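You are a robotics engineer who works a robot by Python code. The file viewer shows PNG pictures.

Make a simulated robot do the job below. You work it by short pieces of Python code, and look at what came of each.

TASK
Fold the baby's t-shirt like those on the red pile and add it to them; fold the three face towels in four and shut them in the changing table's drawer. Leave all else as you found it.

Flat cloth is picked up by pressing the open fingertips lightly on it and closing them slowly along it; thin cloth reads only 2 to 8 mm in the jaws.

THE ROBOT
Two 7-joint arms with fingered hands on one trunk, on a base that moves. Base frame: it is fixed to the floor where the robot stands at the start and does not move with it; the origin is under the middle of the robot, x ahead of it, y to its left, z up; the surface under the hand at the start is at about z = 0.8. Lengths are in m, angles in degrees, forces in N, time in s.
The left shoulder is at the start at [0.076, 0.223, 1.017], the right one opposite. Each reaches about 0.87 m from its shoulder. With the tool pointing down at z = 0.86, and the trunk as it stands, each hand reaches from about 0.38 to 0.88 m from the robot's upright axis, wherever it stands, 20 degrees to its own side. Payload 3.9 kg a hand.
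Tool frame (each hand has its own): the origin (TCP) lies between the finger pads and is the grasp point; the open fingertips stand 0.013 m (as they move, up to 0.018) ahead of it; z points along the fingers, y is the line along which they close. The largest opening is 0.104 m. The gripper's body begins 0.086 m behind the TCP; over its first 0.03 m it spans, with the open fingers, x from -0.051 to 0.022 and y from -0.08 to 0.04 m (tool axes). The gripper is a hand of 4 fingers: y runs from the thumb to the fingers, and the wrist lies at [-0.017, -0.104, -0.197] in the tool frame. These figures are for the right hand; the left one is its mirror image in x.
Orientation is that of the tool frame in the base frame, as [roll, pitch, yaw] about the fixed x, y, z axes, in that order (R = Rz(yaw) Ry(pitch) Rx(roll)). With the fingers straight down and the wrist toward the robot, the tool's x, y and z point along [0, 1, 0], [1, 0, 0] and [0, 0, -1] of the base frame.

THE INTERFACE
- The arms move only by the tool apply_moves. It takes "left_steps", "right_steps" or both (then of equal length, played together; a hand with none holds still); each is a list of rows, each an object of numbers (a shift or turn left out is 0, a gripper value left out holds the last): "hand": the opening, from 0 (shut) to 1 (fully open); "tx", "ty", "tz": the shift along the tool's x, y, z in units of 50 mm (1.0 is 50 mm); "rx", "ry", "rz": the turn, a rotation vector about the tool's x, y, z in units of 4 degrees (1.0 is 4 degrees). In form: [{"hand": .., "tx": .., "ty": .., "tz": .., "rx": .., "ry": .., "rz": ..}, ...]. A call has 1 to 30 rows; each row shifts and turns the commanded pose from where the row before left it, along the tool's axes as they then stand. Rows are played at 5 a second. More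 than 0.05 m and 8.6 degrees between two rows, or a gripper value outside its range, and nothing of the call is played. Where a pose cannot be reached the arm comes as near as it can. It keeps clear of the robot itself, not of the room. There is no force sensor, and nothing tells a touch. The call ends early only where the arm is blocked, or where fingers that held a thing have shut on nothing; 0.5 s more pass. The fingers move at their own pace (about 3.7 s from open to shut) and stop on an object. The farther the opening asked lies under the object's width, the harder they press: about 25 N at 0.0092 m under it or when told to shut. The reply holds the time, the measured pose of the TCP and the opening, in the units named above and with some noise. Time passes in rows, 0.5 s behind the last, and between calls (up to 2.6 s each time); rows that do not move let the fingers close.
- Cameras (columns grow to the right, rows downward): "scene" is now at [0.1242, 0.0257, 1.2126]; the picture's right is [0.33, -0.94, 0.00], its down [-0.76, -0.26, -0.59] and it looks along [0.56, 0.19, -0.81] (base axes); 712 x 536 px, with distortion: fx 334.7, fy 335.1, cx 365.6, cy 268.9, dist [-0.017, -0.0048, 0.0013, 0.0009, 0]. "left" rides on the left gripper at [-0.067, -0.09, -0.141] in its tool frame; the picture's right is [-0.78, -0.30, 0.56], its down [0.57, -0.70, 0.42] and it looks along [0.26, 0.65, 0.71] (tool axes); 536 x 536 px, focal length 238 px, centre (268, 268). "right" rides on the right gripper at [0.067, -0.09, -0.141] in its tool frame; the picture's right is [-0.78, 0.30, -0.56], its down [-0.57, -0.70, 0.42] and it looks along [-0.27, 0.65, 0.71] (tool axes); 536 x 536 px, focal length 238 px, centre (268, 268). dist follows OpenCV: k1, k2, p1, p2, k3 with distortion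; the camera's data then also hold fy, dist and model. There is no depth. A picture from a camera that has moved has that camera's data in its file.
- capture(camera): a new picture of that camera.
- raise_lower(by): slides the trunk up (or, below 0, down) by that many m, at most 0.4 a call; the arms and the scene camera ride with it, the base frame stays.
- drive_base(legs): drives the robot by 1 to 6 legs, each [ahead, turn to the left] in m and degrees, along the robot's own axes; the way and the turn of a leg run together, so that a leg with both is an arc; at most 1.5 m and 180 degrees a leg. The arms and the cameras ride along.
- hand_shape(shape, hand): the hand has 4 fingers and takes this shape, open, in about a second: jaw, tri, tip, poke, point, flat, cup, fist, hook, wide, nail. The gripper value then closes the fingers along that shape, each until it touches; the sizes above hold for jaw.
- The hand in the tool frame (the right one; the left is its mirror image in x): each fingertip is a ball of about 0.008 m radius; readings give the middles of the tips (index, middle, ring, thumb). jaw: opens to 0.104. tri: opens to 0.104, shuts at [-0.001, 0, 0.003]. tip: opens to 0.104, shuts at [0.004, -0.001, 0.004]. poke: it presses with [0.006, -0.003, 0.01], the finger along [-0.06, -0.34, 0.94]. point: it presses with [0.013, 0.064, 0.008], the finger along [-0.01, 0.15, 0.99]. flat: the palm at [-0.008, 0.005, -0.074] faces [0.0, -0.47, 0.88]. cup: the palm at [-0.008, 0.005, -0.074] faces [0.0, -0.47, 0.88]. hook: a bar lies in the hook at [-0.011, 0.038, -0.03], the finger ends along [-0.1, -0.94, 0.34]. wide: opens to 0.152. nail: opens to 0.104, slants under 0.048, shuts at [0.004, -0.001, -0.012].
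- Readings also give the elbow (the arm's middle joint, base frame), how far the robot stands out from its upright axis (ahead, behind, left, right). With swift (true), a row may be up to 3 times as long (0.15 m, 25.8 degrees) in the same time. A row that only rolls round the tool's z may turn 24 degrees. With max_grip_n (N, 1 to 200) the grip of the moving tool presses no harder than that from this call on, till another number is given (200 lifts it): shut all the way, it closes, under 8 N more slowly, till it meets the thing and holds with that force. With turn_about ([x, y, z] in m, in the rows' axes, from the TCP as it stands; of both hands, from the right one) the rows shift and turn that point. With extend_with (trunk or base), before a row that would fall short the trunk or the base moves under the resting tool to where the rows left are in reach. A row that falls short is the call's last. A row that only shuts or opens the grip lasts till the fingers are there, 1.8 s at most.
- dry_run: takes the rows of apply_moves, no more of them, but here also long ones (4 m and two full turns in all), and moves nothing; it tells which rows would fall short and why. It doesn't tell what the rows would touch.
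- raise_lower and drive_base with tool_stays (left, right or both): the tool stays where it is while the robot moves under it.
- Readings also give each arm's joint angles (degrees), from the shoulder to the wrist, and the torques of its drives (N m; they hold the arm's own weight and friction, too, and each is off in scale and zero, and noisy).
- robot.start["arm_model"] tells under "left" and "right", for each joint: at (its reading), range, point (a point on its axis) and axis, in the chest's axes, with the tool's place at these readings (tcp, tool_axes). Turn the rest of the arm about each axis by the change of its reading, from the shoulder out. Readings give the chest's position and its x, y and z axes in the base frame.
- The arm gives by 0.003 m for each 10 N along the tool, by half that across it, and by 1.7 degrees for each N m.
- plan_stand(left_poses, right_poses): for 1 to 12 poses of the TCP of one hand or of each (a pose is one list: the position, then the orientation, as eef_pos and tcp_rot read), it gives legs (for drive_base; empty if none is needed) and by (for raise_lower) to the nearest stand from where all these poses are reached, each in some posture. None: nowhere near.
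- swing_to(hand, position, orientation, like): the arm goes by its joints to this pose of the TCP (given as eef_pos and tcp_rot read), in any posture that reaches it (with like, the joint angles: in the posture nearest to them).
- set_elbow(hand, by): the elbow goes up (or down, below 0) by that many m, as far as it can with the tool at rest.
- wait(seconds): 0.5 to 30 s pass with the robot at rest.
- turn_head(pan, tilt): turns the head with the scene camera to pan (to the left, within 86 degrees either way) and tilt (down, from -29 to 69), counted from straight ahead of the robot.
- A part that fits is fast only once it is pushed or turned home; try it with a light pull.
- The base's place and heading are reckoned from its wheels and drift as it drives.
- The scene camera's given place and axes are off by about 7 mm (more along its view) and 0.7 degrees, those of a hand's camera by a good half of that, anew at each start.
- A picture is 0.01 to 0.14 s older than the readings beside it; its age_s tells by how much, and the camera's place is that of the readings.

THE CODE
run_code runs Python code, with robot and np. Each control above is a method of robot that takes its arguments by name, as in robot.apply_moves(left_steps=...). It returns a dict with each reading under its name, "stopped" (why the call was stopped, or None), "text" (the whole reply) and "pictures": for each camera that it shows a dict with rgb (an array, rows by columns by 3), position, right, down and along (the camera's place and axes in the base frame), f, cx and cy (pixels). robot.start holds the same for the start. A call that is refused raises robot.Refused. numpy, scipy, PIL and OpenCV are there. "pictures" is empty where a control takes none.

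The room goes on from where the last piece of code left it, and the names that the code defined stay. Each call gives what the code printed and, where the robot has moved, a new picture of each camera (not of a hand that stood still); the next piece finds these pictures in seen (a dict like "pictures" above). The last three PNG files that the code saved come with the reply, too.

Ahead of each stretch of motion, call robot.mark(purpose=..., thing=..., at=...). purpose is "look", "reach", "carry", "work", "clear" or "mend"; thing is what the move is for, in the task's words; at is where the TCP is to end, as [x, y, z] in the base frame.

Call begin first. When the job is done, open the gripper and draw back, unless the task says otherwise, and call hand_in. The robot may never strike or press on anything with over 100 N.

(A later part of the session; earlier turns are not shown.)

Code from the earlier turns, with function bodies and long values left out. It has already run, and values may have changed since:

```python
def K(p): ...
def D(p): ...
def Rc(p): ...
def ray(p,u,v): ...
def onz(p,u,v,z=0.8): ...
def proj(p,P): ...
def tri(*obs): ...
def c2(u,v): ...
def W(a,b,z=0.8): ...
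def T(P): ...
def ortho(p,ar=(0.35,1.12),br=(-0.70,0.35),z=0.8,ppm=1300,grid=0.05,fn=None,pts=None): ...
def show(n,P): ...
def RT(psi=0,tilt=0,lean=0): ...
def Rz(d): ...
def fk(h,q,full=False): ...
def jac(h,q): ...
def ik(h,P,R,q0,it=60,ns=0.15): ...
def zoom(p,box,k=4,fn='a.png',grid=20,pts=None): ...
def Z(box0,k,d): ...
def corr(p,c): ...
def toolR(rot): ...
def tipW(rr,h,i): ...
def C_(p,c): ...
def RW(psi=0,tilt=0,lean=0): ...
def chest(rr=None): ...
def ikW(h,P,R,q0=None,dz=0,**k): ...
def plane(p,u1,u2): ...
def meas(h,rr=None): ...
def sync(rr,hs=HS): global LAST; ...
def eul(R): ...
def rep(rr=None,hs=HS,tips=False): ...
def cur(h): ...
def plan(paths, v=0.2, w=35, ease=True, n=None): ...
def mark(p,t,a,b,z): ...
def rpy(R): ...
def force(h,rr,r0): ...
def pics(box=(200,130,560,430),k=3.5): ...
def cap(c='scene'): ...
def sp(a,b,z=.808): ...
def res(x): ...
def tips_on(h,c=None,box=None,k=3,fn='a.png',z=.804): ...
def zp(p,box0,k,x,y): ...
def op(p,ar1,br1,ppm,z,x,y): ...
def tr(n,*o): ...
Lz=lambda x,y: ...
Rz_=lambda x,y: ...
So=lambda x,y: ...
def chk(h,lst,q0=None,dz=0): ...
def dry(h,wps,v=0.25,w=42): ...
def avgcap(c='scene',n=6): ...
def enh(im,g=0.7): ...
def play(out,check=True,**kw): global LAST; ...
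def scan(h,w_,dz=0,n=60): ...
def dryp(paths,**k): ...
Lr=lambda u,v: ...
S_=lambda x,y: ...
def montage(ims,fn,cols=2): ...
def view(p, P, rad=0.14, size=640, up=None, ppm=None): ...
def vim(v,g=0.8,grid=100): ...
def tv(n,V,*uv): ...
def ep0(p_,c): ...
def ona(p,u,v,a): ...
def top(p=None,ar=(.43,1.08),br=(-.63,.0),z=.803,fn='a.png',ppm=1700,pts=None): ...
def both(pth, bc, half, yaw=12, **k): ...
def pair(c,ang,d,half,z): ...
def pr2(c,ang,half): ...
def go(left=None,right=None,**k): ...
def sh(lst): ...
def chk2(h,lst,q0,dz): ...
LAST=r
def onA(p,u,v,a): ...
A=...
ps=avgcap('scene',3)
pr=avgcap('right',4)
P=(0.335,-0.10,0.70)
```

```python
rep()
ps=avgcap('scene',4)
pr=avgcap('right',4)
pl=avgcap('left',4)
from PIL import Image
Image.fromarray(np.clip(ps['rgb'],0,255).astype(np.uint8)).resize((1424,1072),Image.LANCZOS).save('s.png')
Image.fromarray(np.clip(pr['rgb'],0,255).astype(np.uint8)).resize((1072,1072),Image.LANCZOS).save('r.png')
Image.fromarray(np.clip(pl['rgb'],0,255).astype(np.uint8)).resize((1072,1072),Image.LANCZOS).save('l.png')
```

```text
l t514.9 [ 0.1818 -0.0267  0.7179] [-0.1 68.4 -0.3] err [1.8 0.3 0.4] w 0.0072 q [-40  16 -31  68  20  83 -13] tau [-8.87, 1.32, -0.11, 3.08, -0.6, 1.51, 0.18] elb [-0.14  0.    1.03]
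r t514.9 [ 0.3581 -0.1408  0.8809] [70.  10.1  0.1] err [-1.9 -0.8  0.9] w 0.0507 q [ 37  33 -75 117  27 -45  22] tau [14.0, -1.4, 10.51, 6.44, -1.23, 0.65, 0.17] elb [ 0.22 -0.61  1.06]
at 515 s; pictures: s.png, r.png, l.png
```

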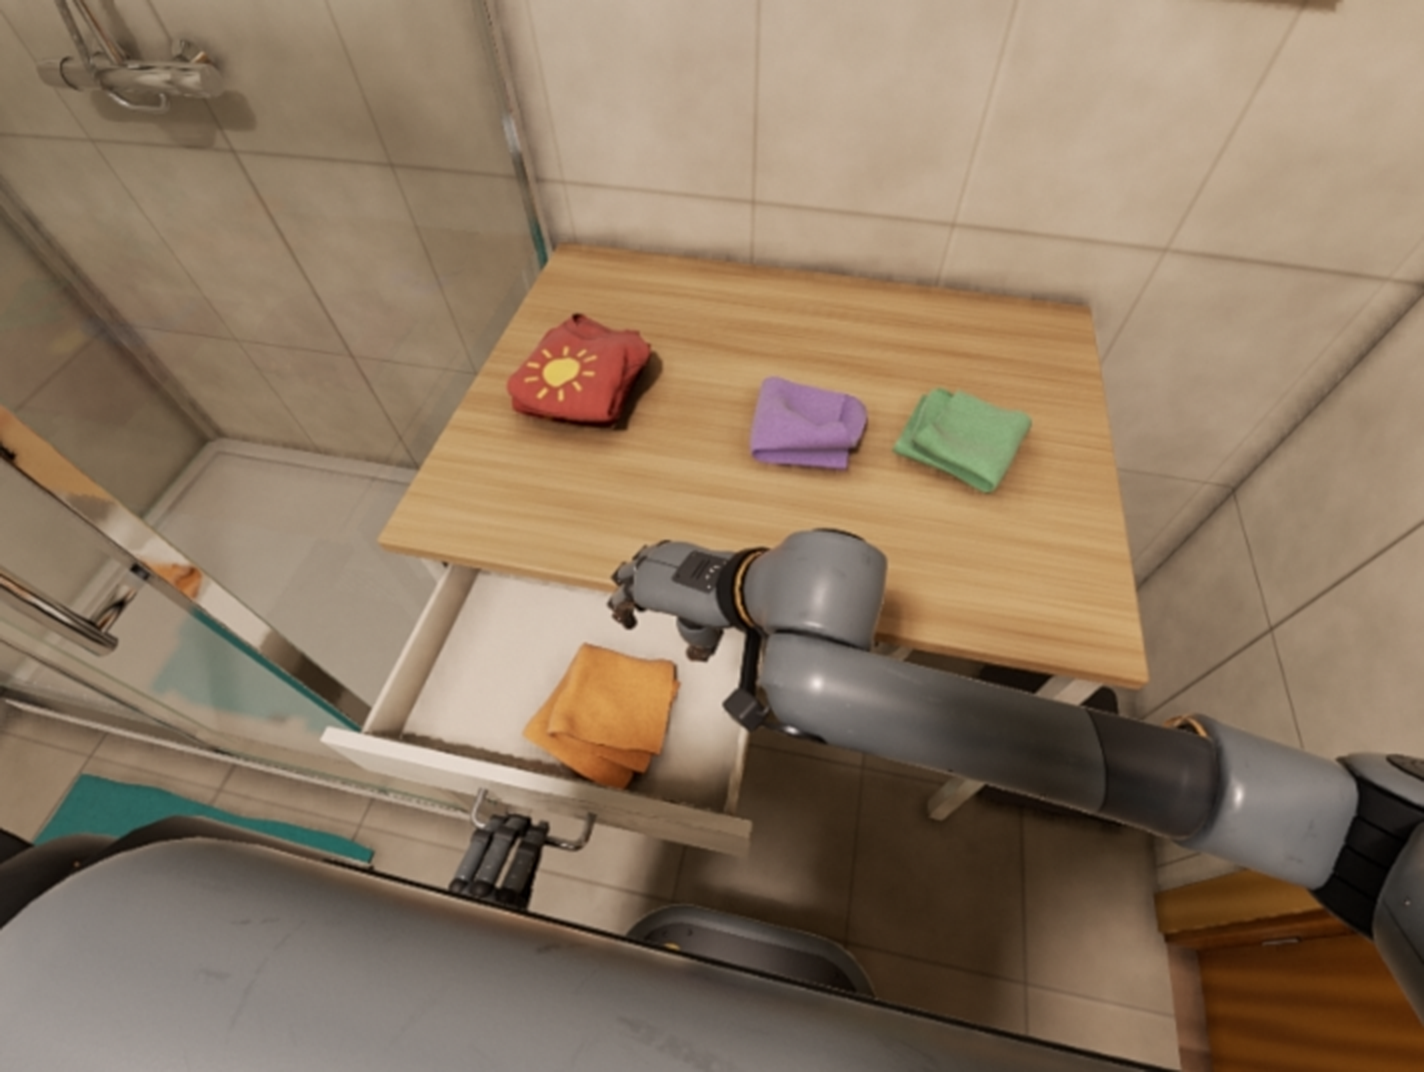

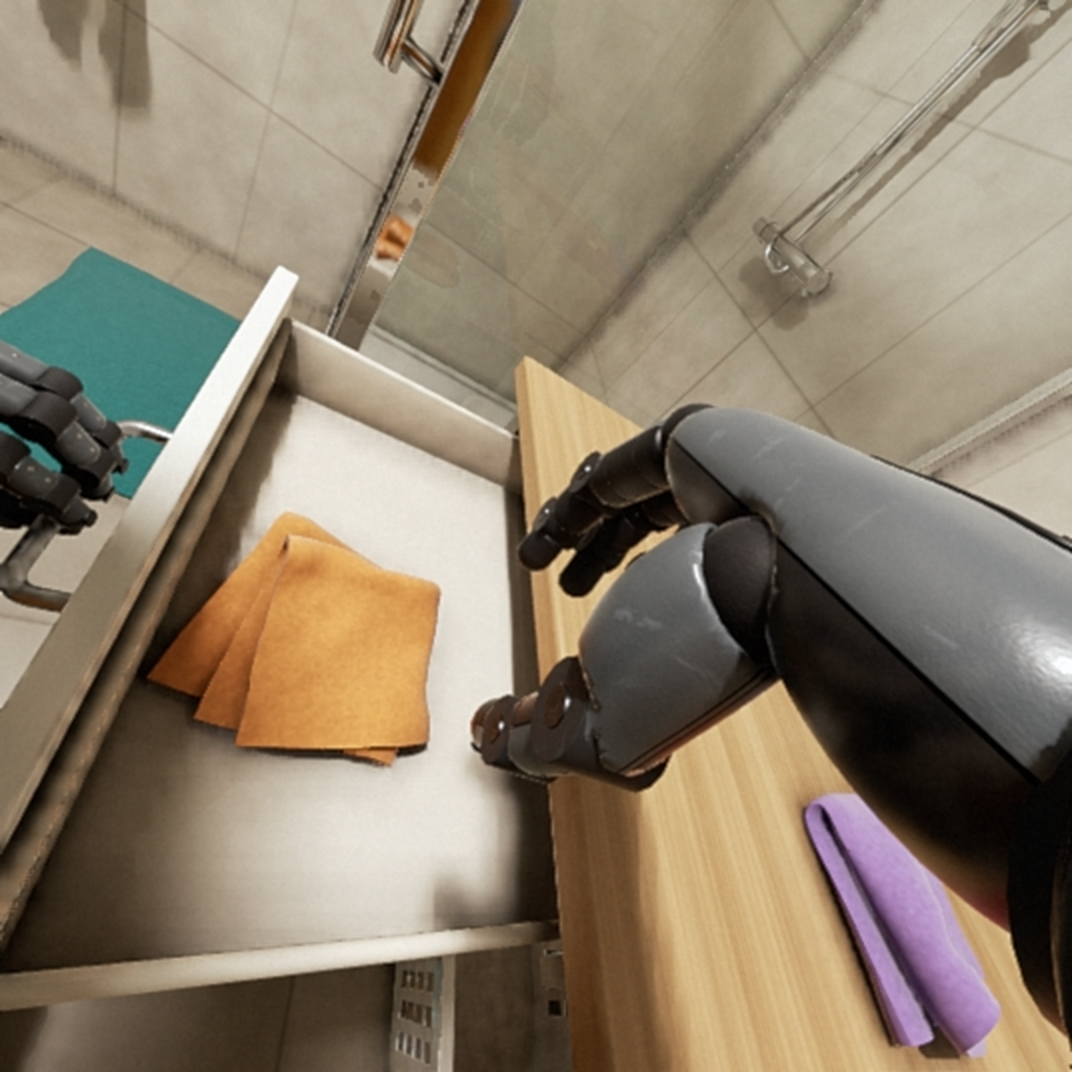

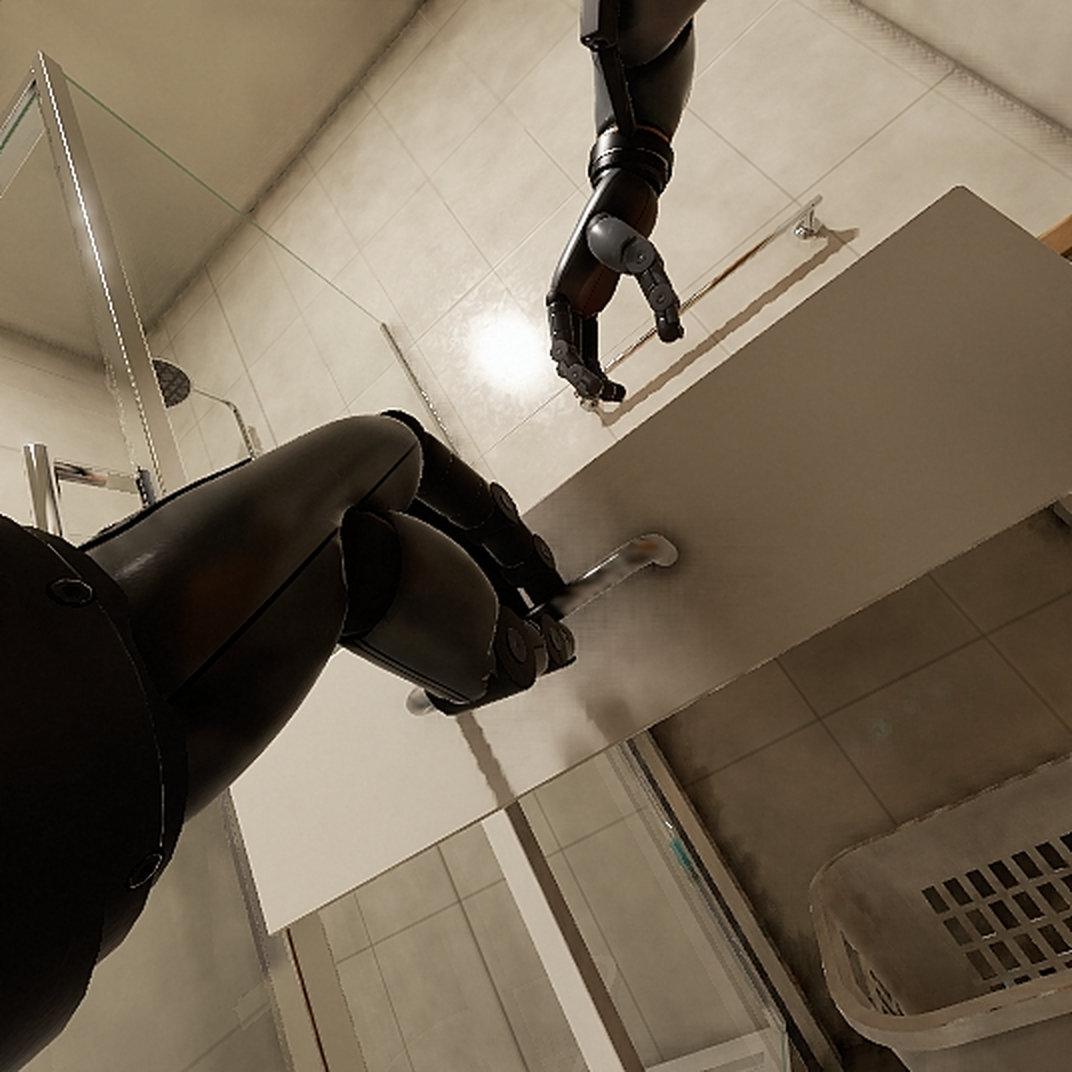

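```python
top(ps,ar=(.2,.48),br=(-.24,.2),z=.695,fn='a.png',ppm=2400)
top(pr,ar=(.2,.48),br=(-.24,.2),z=.695,fn='b.png',ppm=2400)
top(ps,ar=(.58,.86),br=(-.56,-.1),z=.812,fn='c.png',ppm=2400)
```

```text
at 515 s; pictures: a.png, b.png, c.png
```

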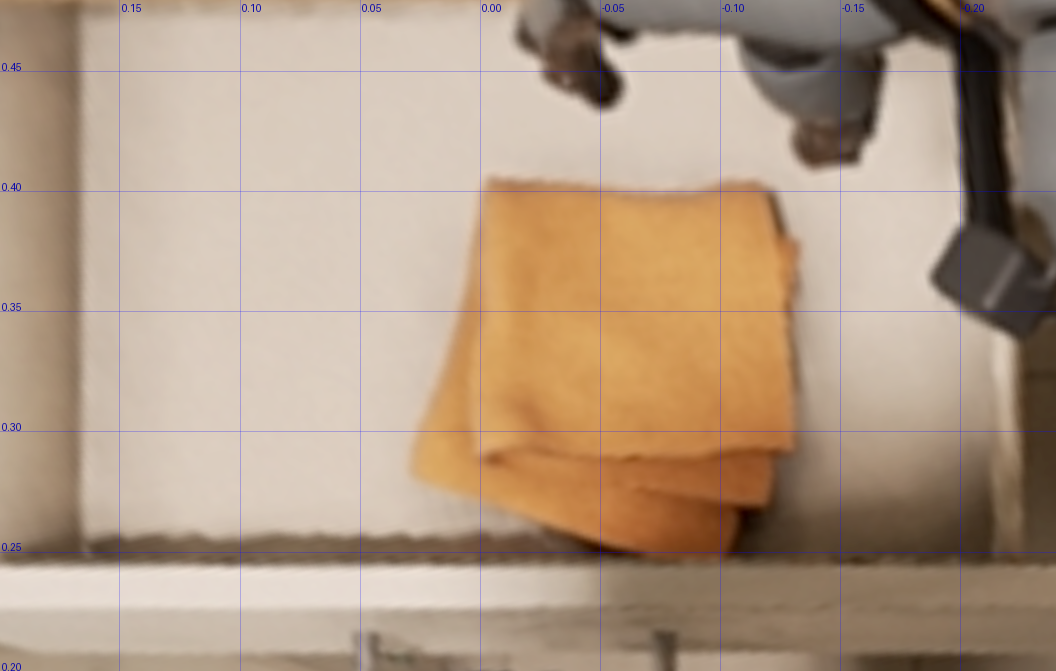

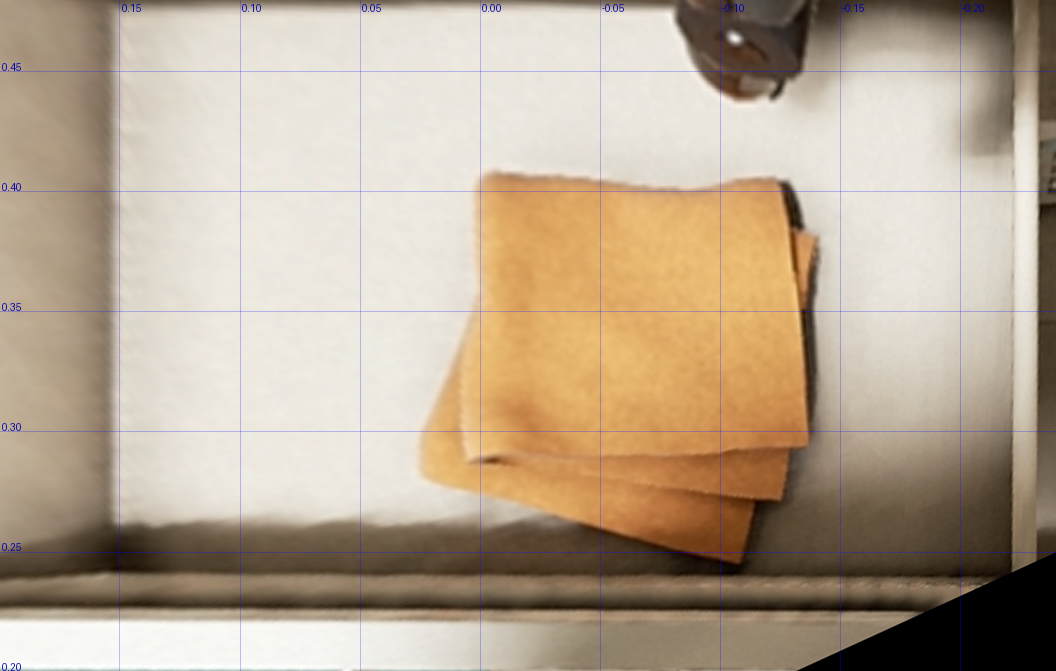

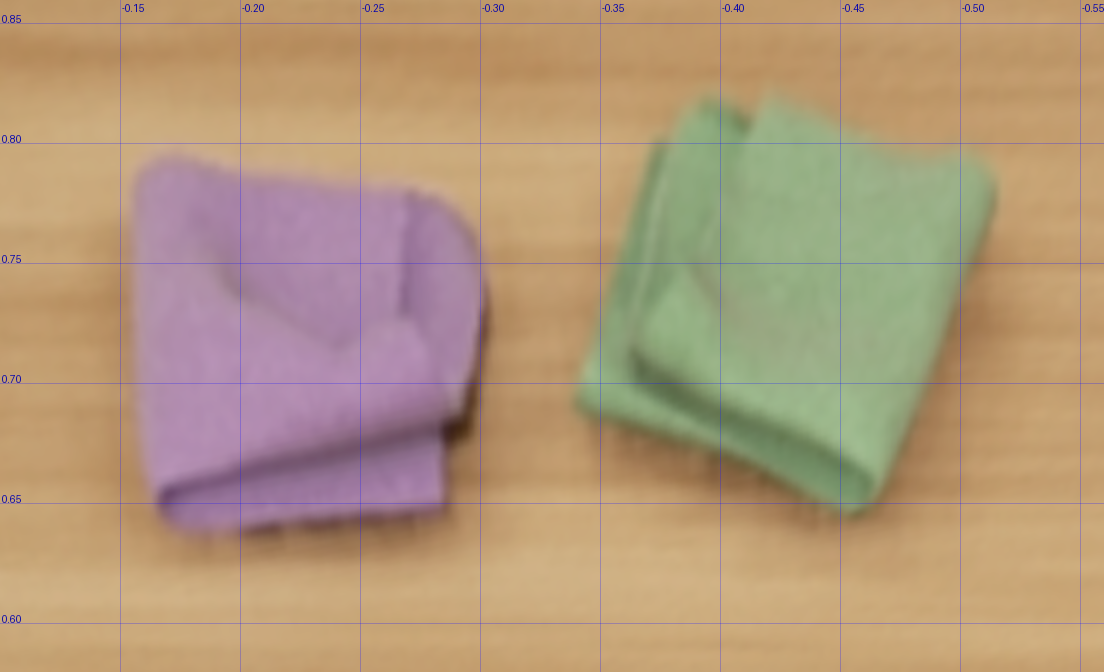

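```python
pr=avgcap('right',10);ps=avgcap('scene',10)
v1=view(pr,(0.33,-0.065,0.695),rad=0.11,size=1000)
v2=view(ps,(0.33,-0.065,0.695),rad=0.11,size=1000)
vim(v1,0.7).save('a.png');vim(v2,0.7).save('b.png')
v3=view(pr,(0.69,-0.23,0.815),rad=0.11,size=800);v4=view(ps,(0.71,-0.23,0.815),rad=0.11,size=800)
montage([vim(v3),vim(v4)],'c.png')
print(T(pr['position']),T(ps['position']))
```

```text
[ 0.25977547 -0.2209892   1.00168328] [ 0.08929799 -0.2559265   1.44960255]
at 515 s; pictures: a.png, b.png, c.png
```

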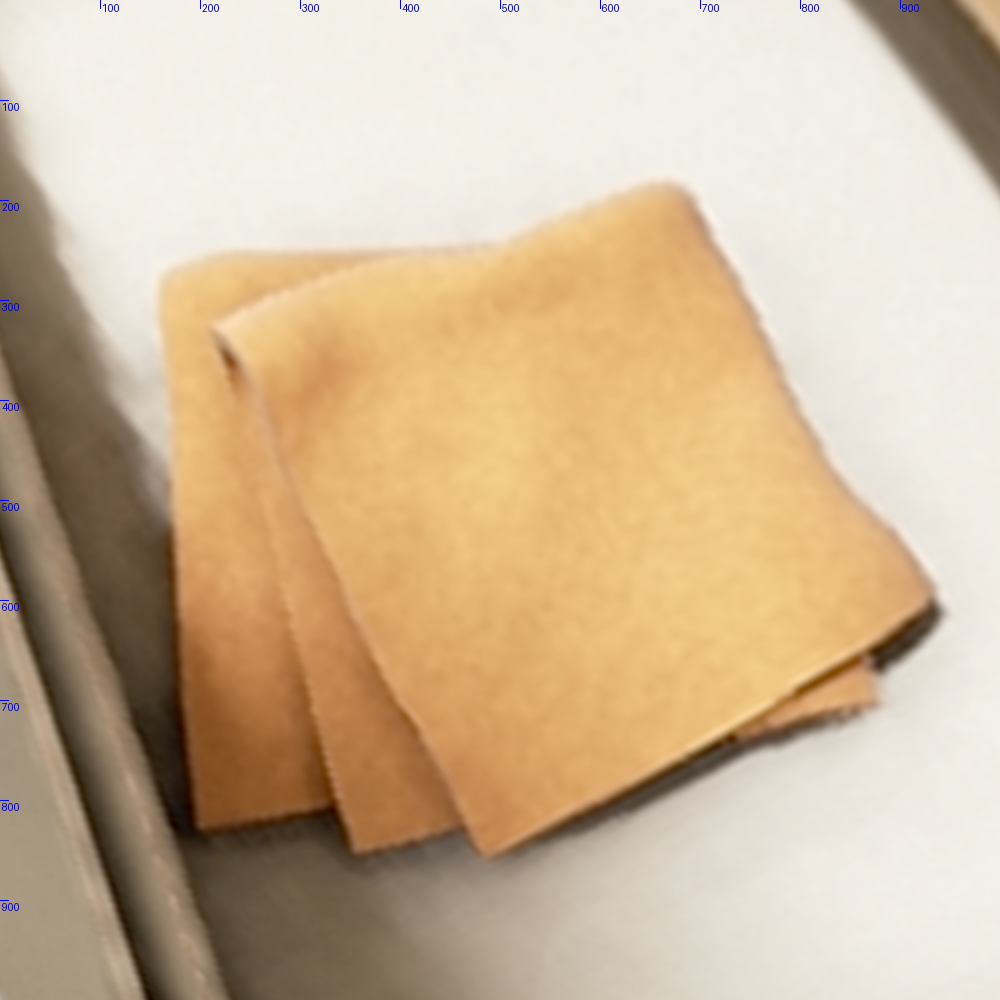

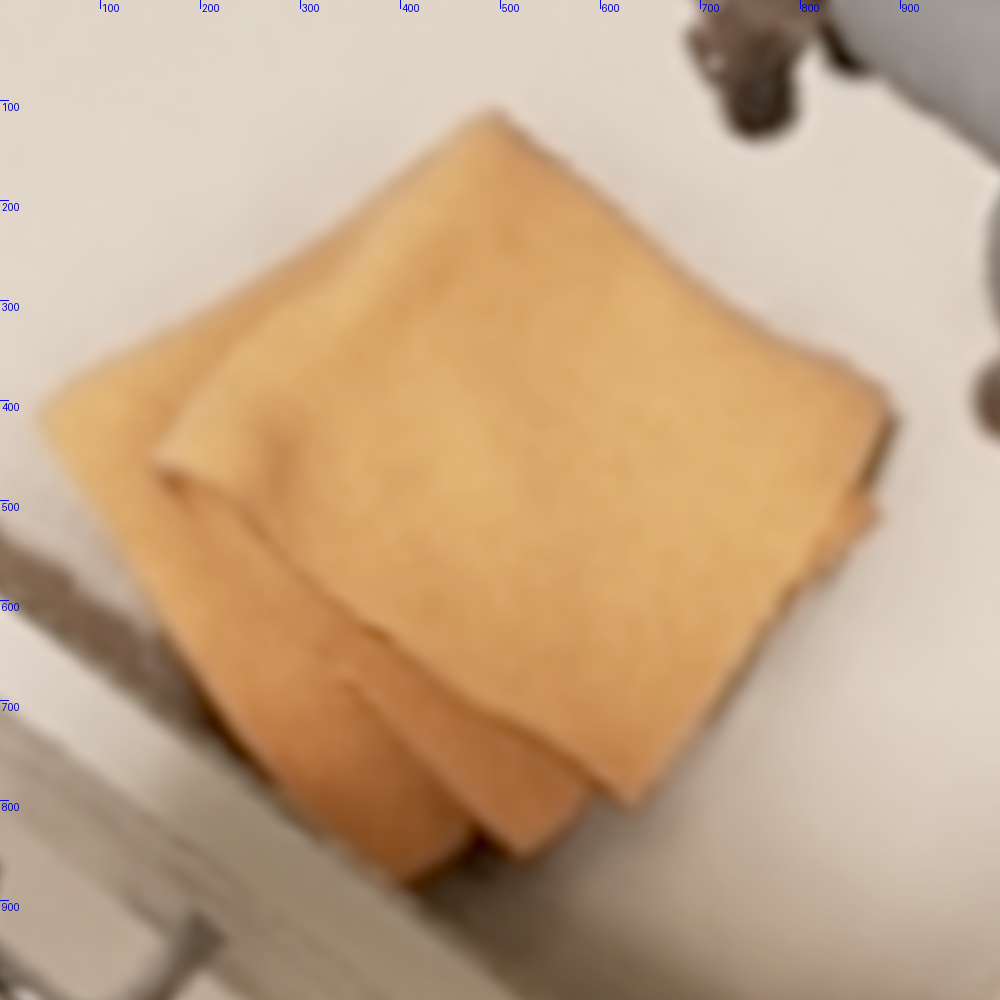

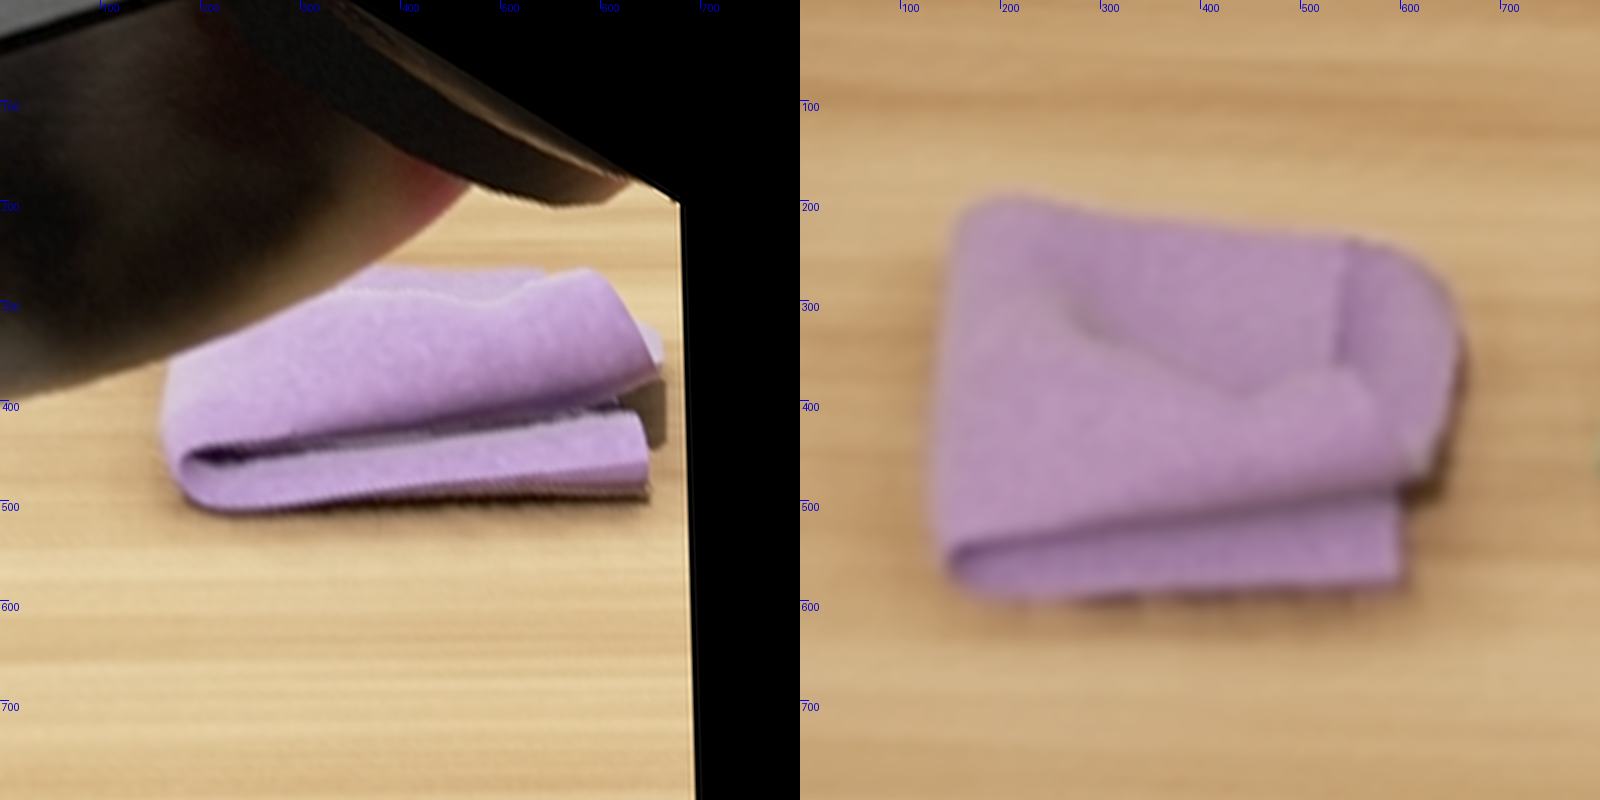

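```python
q0=np.array(LAST['right_joint angles'],float)
print('tidy');chk('right',[(0.335,-0.11,0.79,30,5,0),(0.33,-0.085,0.735,0,2,0),(0.33,-0.085,0.705,0,2,0),(0.362,-0.125,0.705,0,2,0),(0.325,-0.125,0.705,0,4,0),(0.305,-0.105,0.71,-12,4,0)],q0=q0)
print('left slot');chk('right',[(0.34,0.0,0.93,80,15,0),(0.335,0.14,0.80,90,15,0),(0.335,0.14,0.80,90,20,-10),(0.335,0.09,0.735,90,22,0),(0.335,0.045,0.712,90,25,0)],q0=q0)
print('right slot');chk('right',[(0.335,-0.04,0.80,90,15,0),(0.335,-0.14,0.712,90,20,0)],q0=q0)
print([ (k, robot.start['arm_model']['right'][k]) for k in robot.start['arm_model']['right']] if isinstance(robot.start['arm_model']['right'],dict) else robot.start['arm_model']['right'])
print(LAST['right_fingertips'])
```

```text
tidy
r (0.335, -0.11, 0.79, 30, 5, 0) [ 15.   9. -76.  95. -19. -63.  58.] 0.0 32 elb [ 0.12 -0.51  0.98] wr [ 0.24 -0.19  0.98]
r (0.33, -0.085, 0.735, 0, 2, 0) [ 15.  -8. -79.  69. -27. -75.  89.] 0.0 15 elb [ 0.11 -0.42  0.98] wr [ 0.22 -0.1   0.93]
r (0.33, -0.085, 0.705, 0, 2, 0) [ 17.  -8. -81.  63. -26. -72.  94.] 0.0 15 elb [ 0.12 -0.42  0.99] wr [ 0.22 -0.1   0.9 ]
r (0.362, -0.125, 0.705, 0, 2, 0) [ 17.  -2. -77.  68. -25. -69.  90.] 0.0 21 elb [ 0.12 -0.45  0.98] wr [ 0.25 -0.14  0.9 ]
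r (0.325, -0.125, 0.705, 0, 4, 0) [ 10.  -2. -78.  71. -34. -70.  91.] 0.0 21 elb [ 0.09 -0.46  0.97] wr [ 0.21 -0.14  0.89]
r (0.305, -0.105, 0.71, -12, 4, 0) [  8. -10. -78.  63. -37. -79. 101.] 0.0 13 elb [ 0.07 -0.41  0.98] wr [ 0.19 -0.1   0.9 ]
left slot
r (0.34, 0.0, 0.93, 80, 15, 0) [ 49.  12. -77. 102.  34. -44.  20.] 0.0 35 elb [ 0.27 -0.5   1.07] wr [ 0.33 -0.15  1.09]
r (0.335, 0.14, 0.8, 90, 15, 0) [ 61. -23. -86.  36.  85. -20. -29.] 0.09 0 elb [ 0.23 -0.32  1.11] wr [ 0.39 -0.05  0.95]
r (0.335, 0.14, 0.8, 90, 20, -10) [ 49. -23. -89.  43.  36. -12.   5.] 0.0 0 elb [ 0.2  -0.33  1.07] wr [ 0.32 -0.03  0.95]
r (0.335, 0.09, 0.735, 90, 22, 0) [  55.  -23. -126.   26.   42.   19.   41.] 0.032 0 elb [ 0.21 -0.34  1.08] wr [ 0.36 -0.09  0.87]
r (0.335, 0.045, 0.712, 90, 25, 0) [  47.  -13. -109.   35.   22.   18.   37.] 0.0 10 elb [ 0.21 -0.38  1.05] wr [ 0.35 -0.13  0.85]
right slot
r (0.335, -0.04, 0.8, 90, 15, 0) [ 45.  15. -84.  90.  51. -27.  -7.] 0.0 38 elb [ 0.25 -0.52  1.06] wr [ 0.35 -0.19  0.96]
r (0.335, -0.14, 0.712, 90, 20, 0) [  53.   25. -106.   88.   70.    4.  -17.] 0.0 41 elb [ 0.28 -0.56  1.09] wr [ 0.35 -0.31  0.86]
[('at', [67.99, 59.89, -46.53, 117.63, -120.56, 91.8, -114.64]), ('range', [[-66.0, 170.0], [-23.0, 147.0], [-147.0, 147.0], [2.0, 144.0], [-164.0, 164.0], [-115.0, 115.0], [-172.0, 172.0]]), ('point', [[0.0698, -0.1536, 0.0001], [0.0889, -0.2193, 0.0123], [0.148, -0.2825, 0.0069], [0.3072, -0.411, 0.0025], [0.3696, -0.3223, 0.0344], [0.3984, -0.086, 0.0639], [0.4316, -0.0863, 0.02]]), ('axis', [[0.0, -0.9553, 0.2955], [-0.3746, -0.274, -0.8858], [0.6814, -0.7293, -0.0626], [-0.1607, -0.2325, 0.9592], [0.3166, 0.9083, 0.2732], [-0.7233, 0.4176, -0.55], [0.6034, -0.0051, -0.7974]]), ('slides', [False, False, False, False, False, False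, False]), ('tcp', [0.5033, -0.0703, -0.1325]), ('tool_axes', [[0.0037, 1.0, -0.0036], [1.0, -0.0037, 0.002], [0.002, -0.0036, -1.0]])]
[[0.0099, 0.0331, 0.0038], [-0.0107, 0.0335, 0.0039], [-0.0317, 0.0344, 0.0017], [0.0005, -0.0349, 0.0032]]
at 515 s; pictures: none, as the robot has not moved
```

```python
prA=pr
mark('mend','orange face towel',0.335,-0.075,0.732)
go(right=[(0.342,-0.10,0.82,25,4,0,0.4),(0.335,-0.075,0.732,0,1,0,0.35)],v=0.18,w=45)
rep(tips=True)
pr=avgcap('right',6);ps=avgcap('scene',4)
Image.fromarray(pr['rgb']).resize((1072,1072),Image.LANCZOS).save('r.png')
v2=view(pr,(0.33,-0.065,0.695),rad=0.11,size=1000);vim(v2,0.7).save('a.png')
top(pr,ar=(.2,.68),br=(-.26,.2),z=.685,fn='b.png',ppm=2000)
```

```text
l t518.0 [ 0.1818 -0.0268  0.7178] [ 0.  68.4 -0.3] err [1.8 0.2 0.3] w 0.0075 q [-40  16 -31  68  20  83 -13] tau [-8.2, 2.12, 0.28, 2.84, -0.59, 1.6, 0.25] elb [-0.14 -0.    1.03]
   tips [[-0.0065, 0.0087, 0.002], [0.0109, 0.0089, 0.0015], [0.0307, 0.0099, 0.0017], [-0.0012, -0.0111, 0.0024]]
r t518.0 [ 0.3331 -0.075   0.733 ] [-0.1  1.1  0.1] err [-1.9 -0.   1. ] w 0.0369 q [ 39  -5 -98  72   0 -80 108] tau [11.17, -6.11, 8.12, 5.69, -1.84, -0.17, 0.09] elb [ 0.2  -0.43  1.03]
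   tips [[0.0094, 0.0253, 0.0049], [-0.0107, 0.0268, 0.0037], [-0.032, 0.026, 0.0001], [-0.0007, -0.0272, 0.0026]]
at 518 s; pictures: scene, right, r.png, a.png, b.png
```

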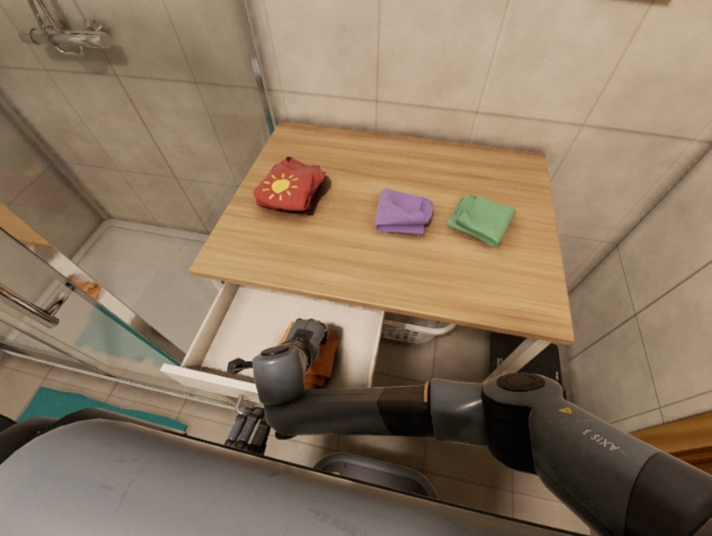

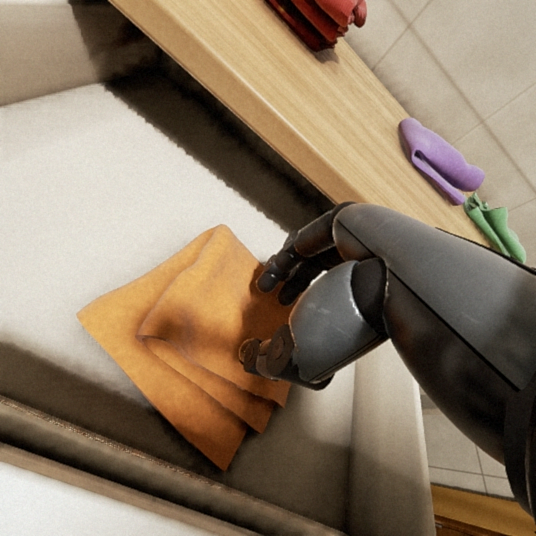

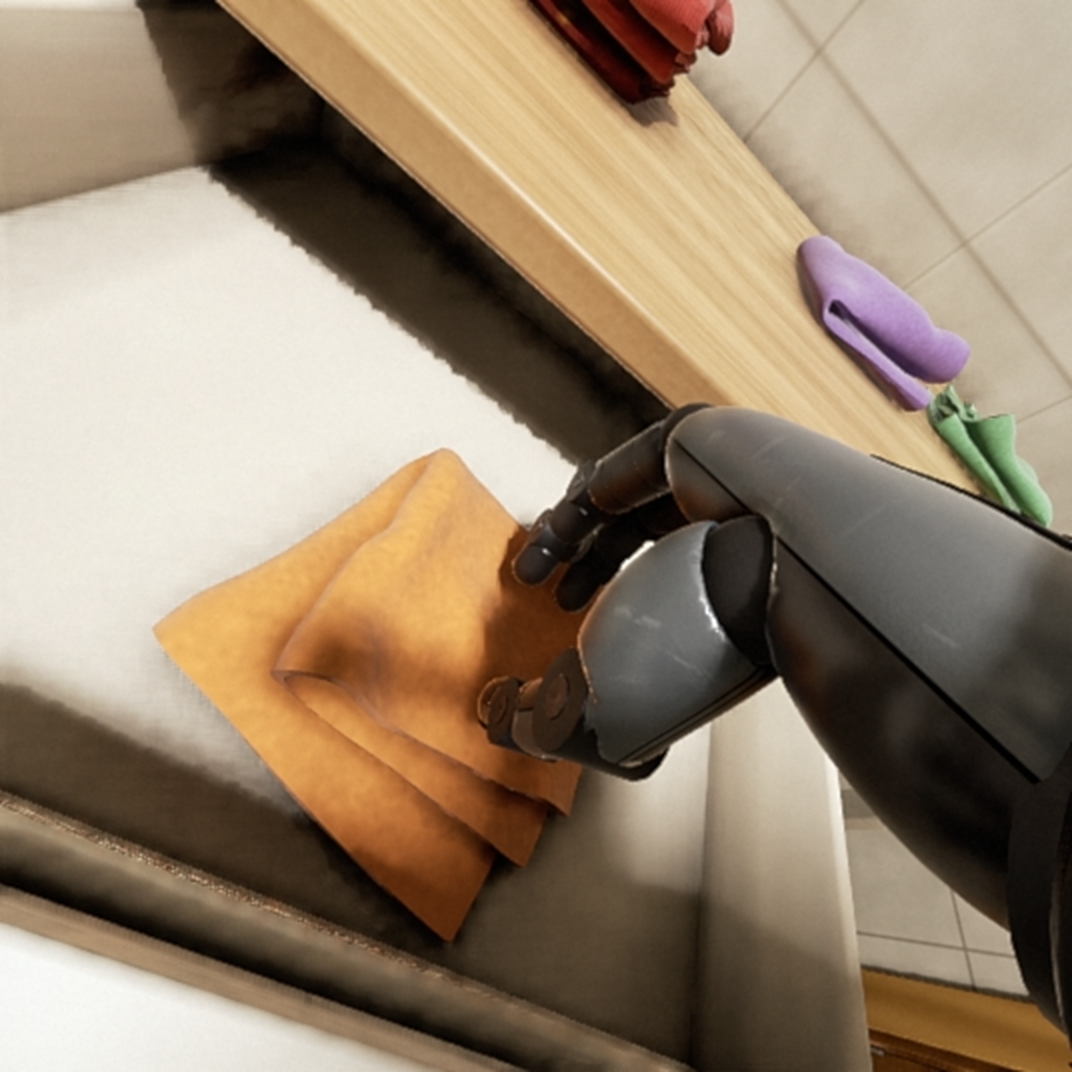

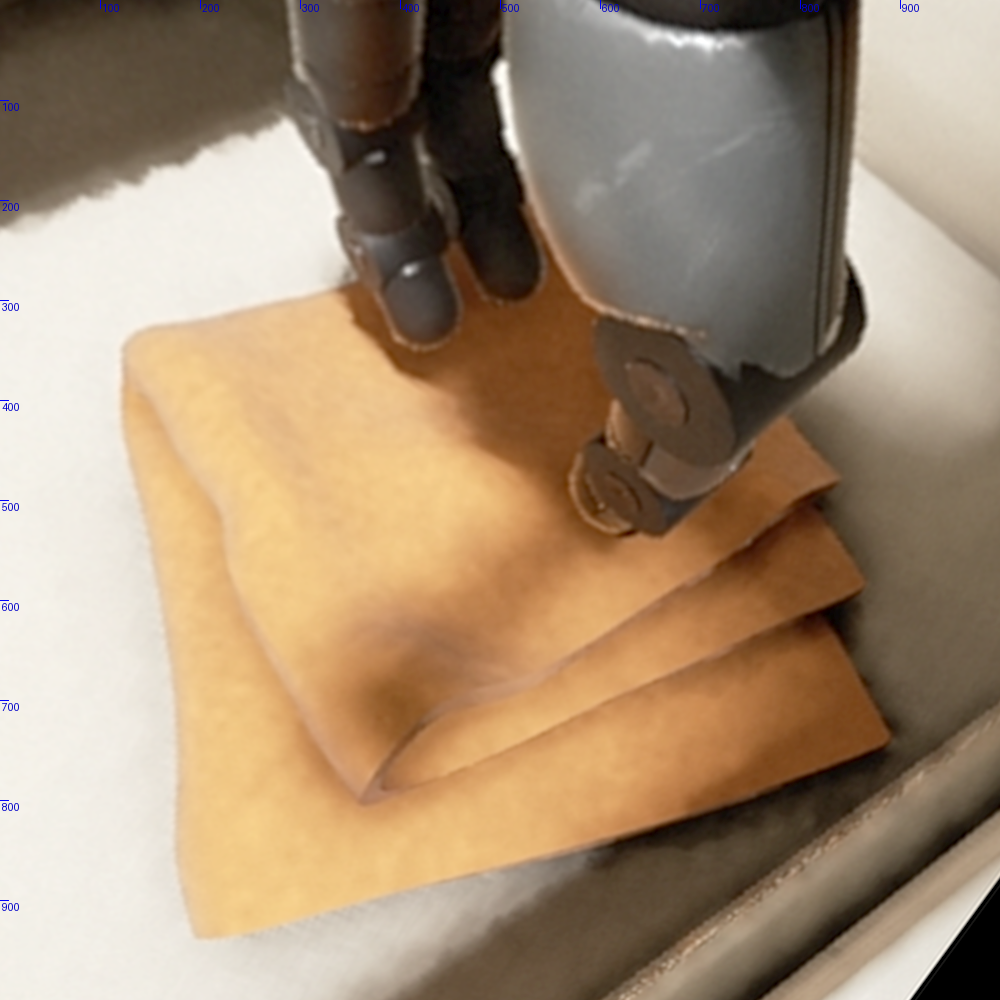

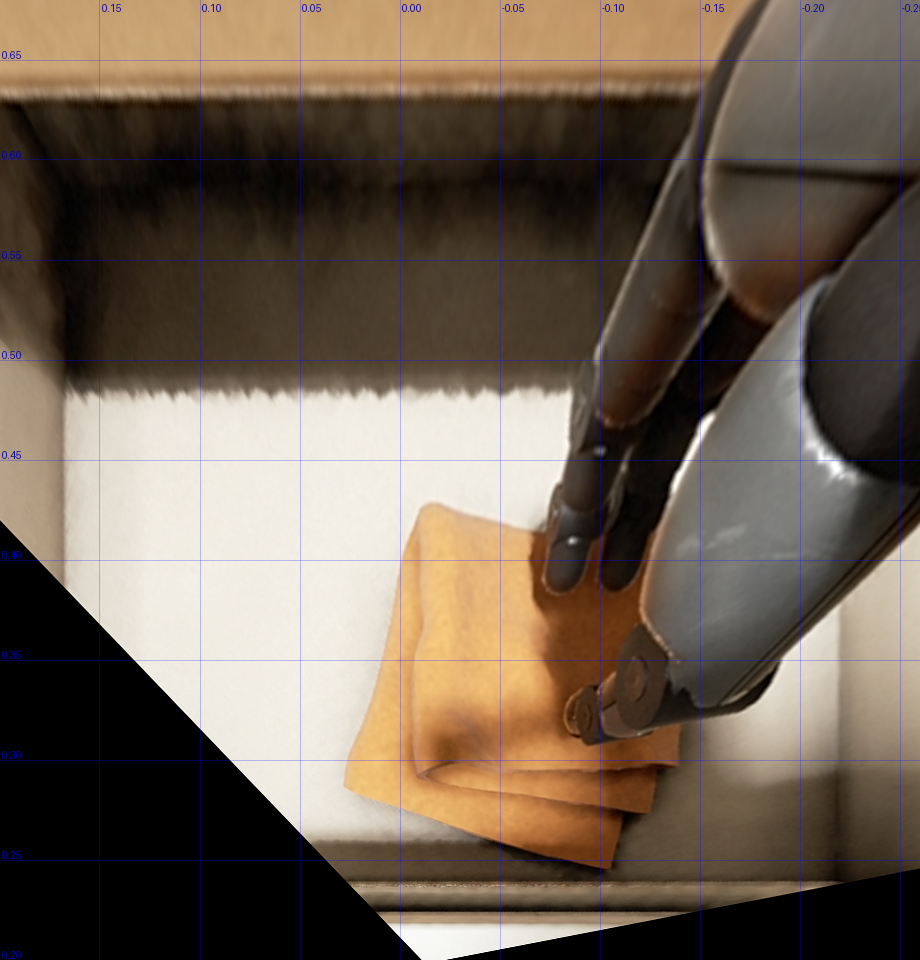

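```python
V=[v1,v2]
tv('L1',V,(487,857),(840,482));tv('L2',V,(355,853),(866,588));tv('L3',V,(197,830),(891,743));tv('topNL',V,(213,330),(360,802));tv('lowNL',V,(160,285),(197,938));tv('farL',V,(675,182),(128,338))
v5=view(pr,(0.69,-0.23,0.815),rad=0.10,size=800);v6=view(pr,(0.71,-0.40,0.815),rad=0.10,size=800)
montage([vim(v5),vim(v6)],'c.png')
prB=pr
```

```text
L1 [ 0.2953 -0.1353  0.6892] [0.0003 0.0003]
L2 [ 0.2722 -0.123   0.687 ] [0.0003 0.0003]
L3 [ 0.2446 -0.1046  0.6845] [0.0002 0.0002]
topNL [ 0.2854 -0.0087  0.7121] [0.0005 0.0005]
lowNL [0.2828 0.0258 0.6911] [0.0024 0.0024]
farL [ 0.3987 -0.0128  0.713 ] [0.0009 0.0009]
at 518 s; pictures: c.png
```

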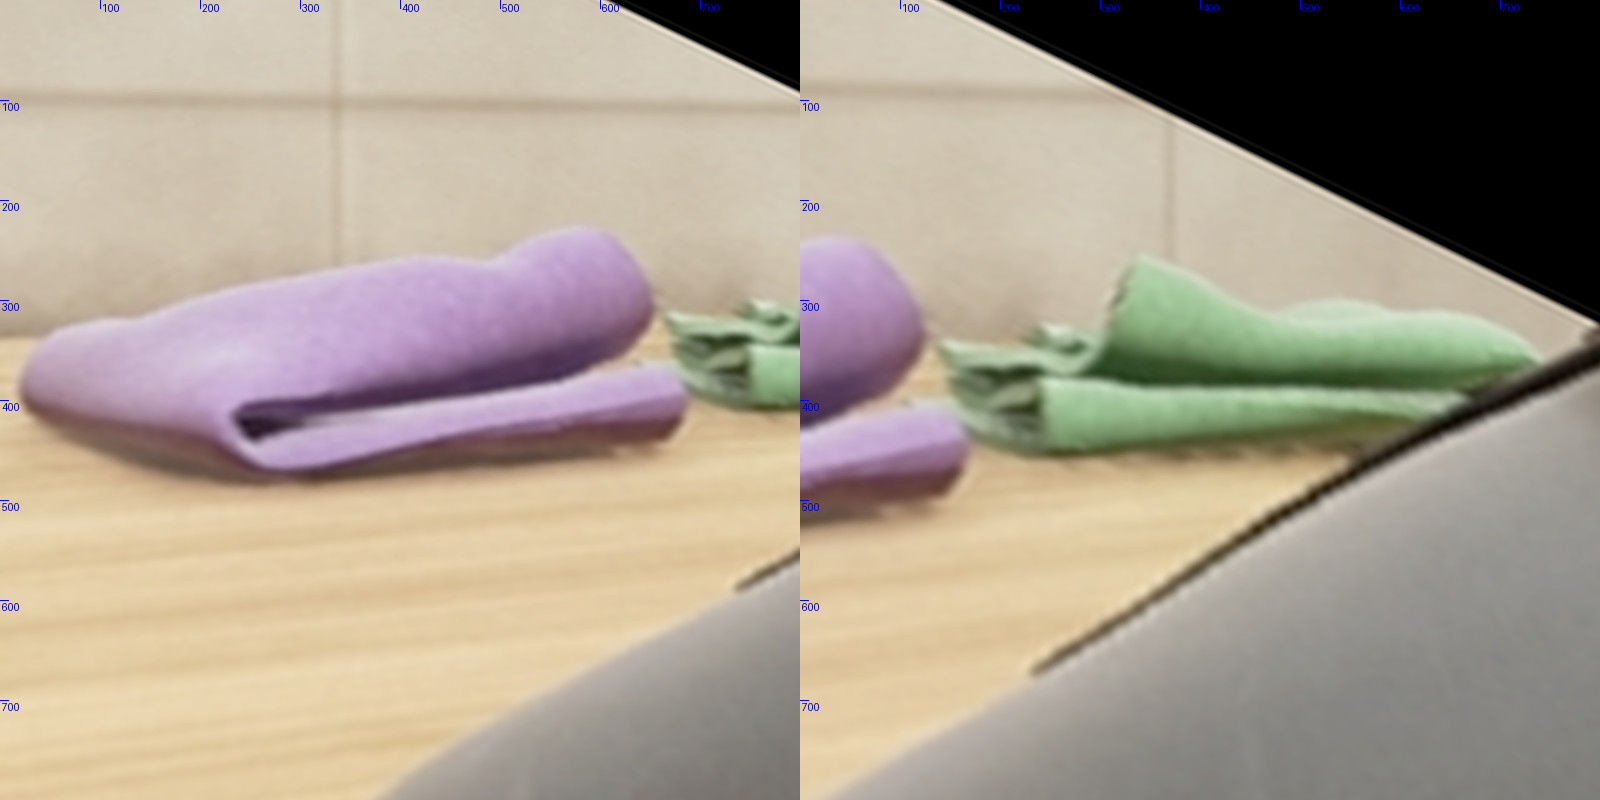

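```python
mark('mend','orange face towel',0.372,-0.115,0.703)
go(right=[(0.335,-0.075,0.703,0,1,0,0.35)],v=0.05,n=4)
rep(hs=['right'],tips=True)
```

```text
r t519.2 [ 0.3328 -0.0741  0.7059] [0.1 1.2 0.1] err [-2.2  0.9  2.9] w 0.0369 q [  37   -7 -100   65   -1  -75  110] tau [8.03, -5.27, 5.48, 4.56, -0.68, 0.0, 0.14] elb [ 0.19 -0.42  1.02]
   tips [[0.0098, 0.024, 0.0034], [-0.0107, 0.0268, 0.0037], [-0.032, 0.026, 0.0001], [-0.0007, -0.0272, 0.0026]]
at 519 s; pictures: scene, right
```

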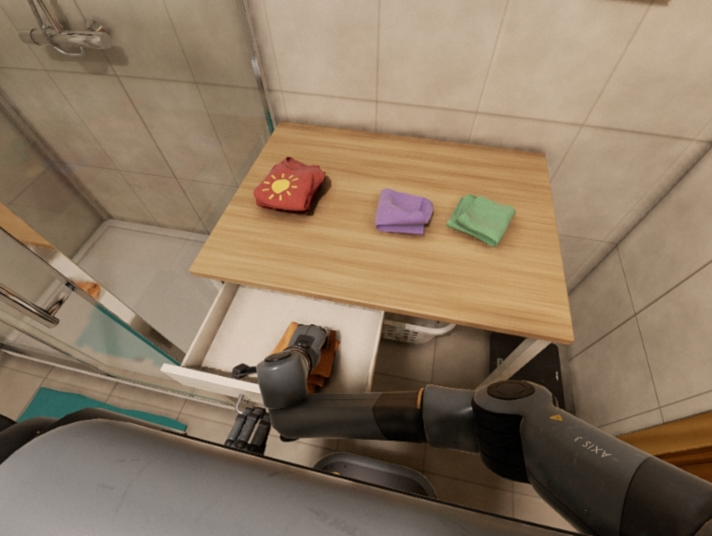

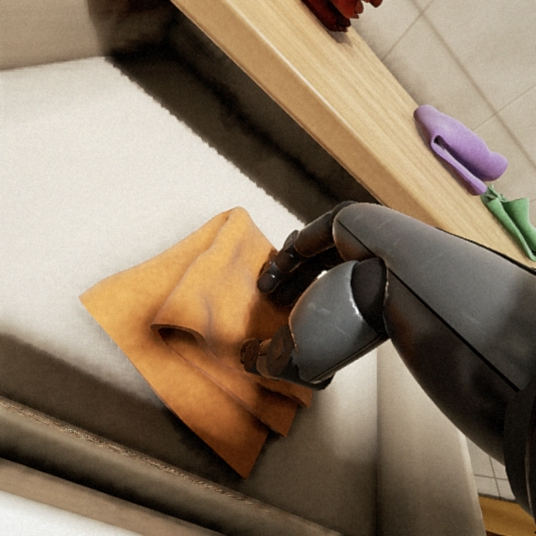

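```python
go(right=[(0.368,-0.11,0.703,14,1,0,0.35)],v=0.05,w=15)
rep(hs=['right'],tips=True)
pr=avgcap('right',6)
v2=view(pr,(0.36,-0.10,0.695),rad=0.11,size=1000);vim(v2,0.7).save('a.png')
top(pr,ar=(.22,.5),br=(-.24,.1),z=.687,fn='b.png',ppm=3000)
```

```text
r t520.9 [ 0.3652 -0.1082  0.7068] [14.1  1.1  0.2] err [-2.8  1.8  3.8] w 0.0354 q [  42    5 -100   75    0  -64  101] tau [11.32, -1.76, 7.16, 3.42, -0.69, -0.36, 0.01] elb [ 0.23 -0.47  1.03]
   tips [[0.0087, 0.0259, 0.0037], [-0.0107, 0.0268, 0.0037], [-0.032, 0.026, 0.0001], [-0.0007, -0.0272, 0.0026]]
at 521 s; pictures: scene, right, a.png, b.png
```

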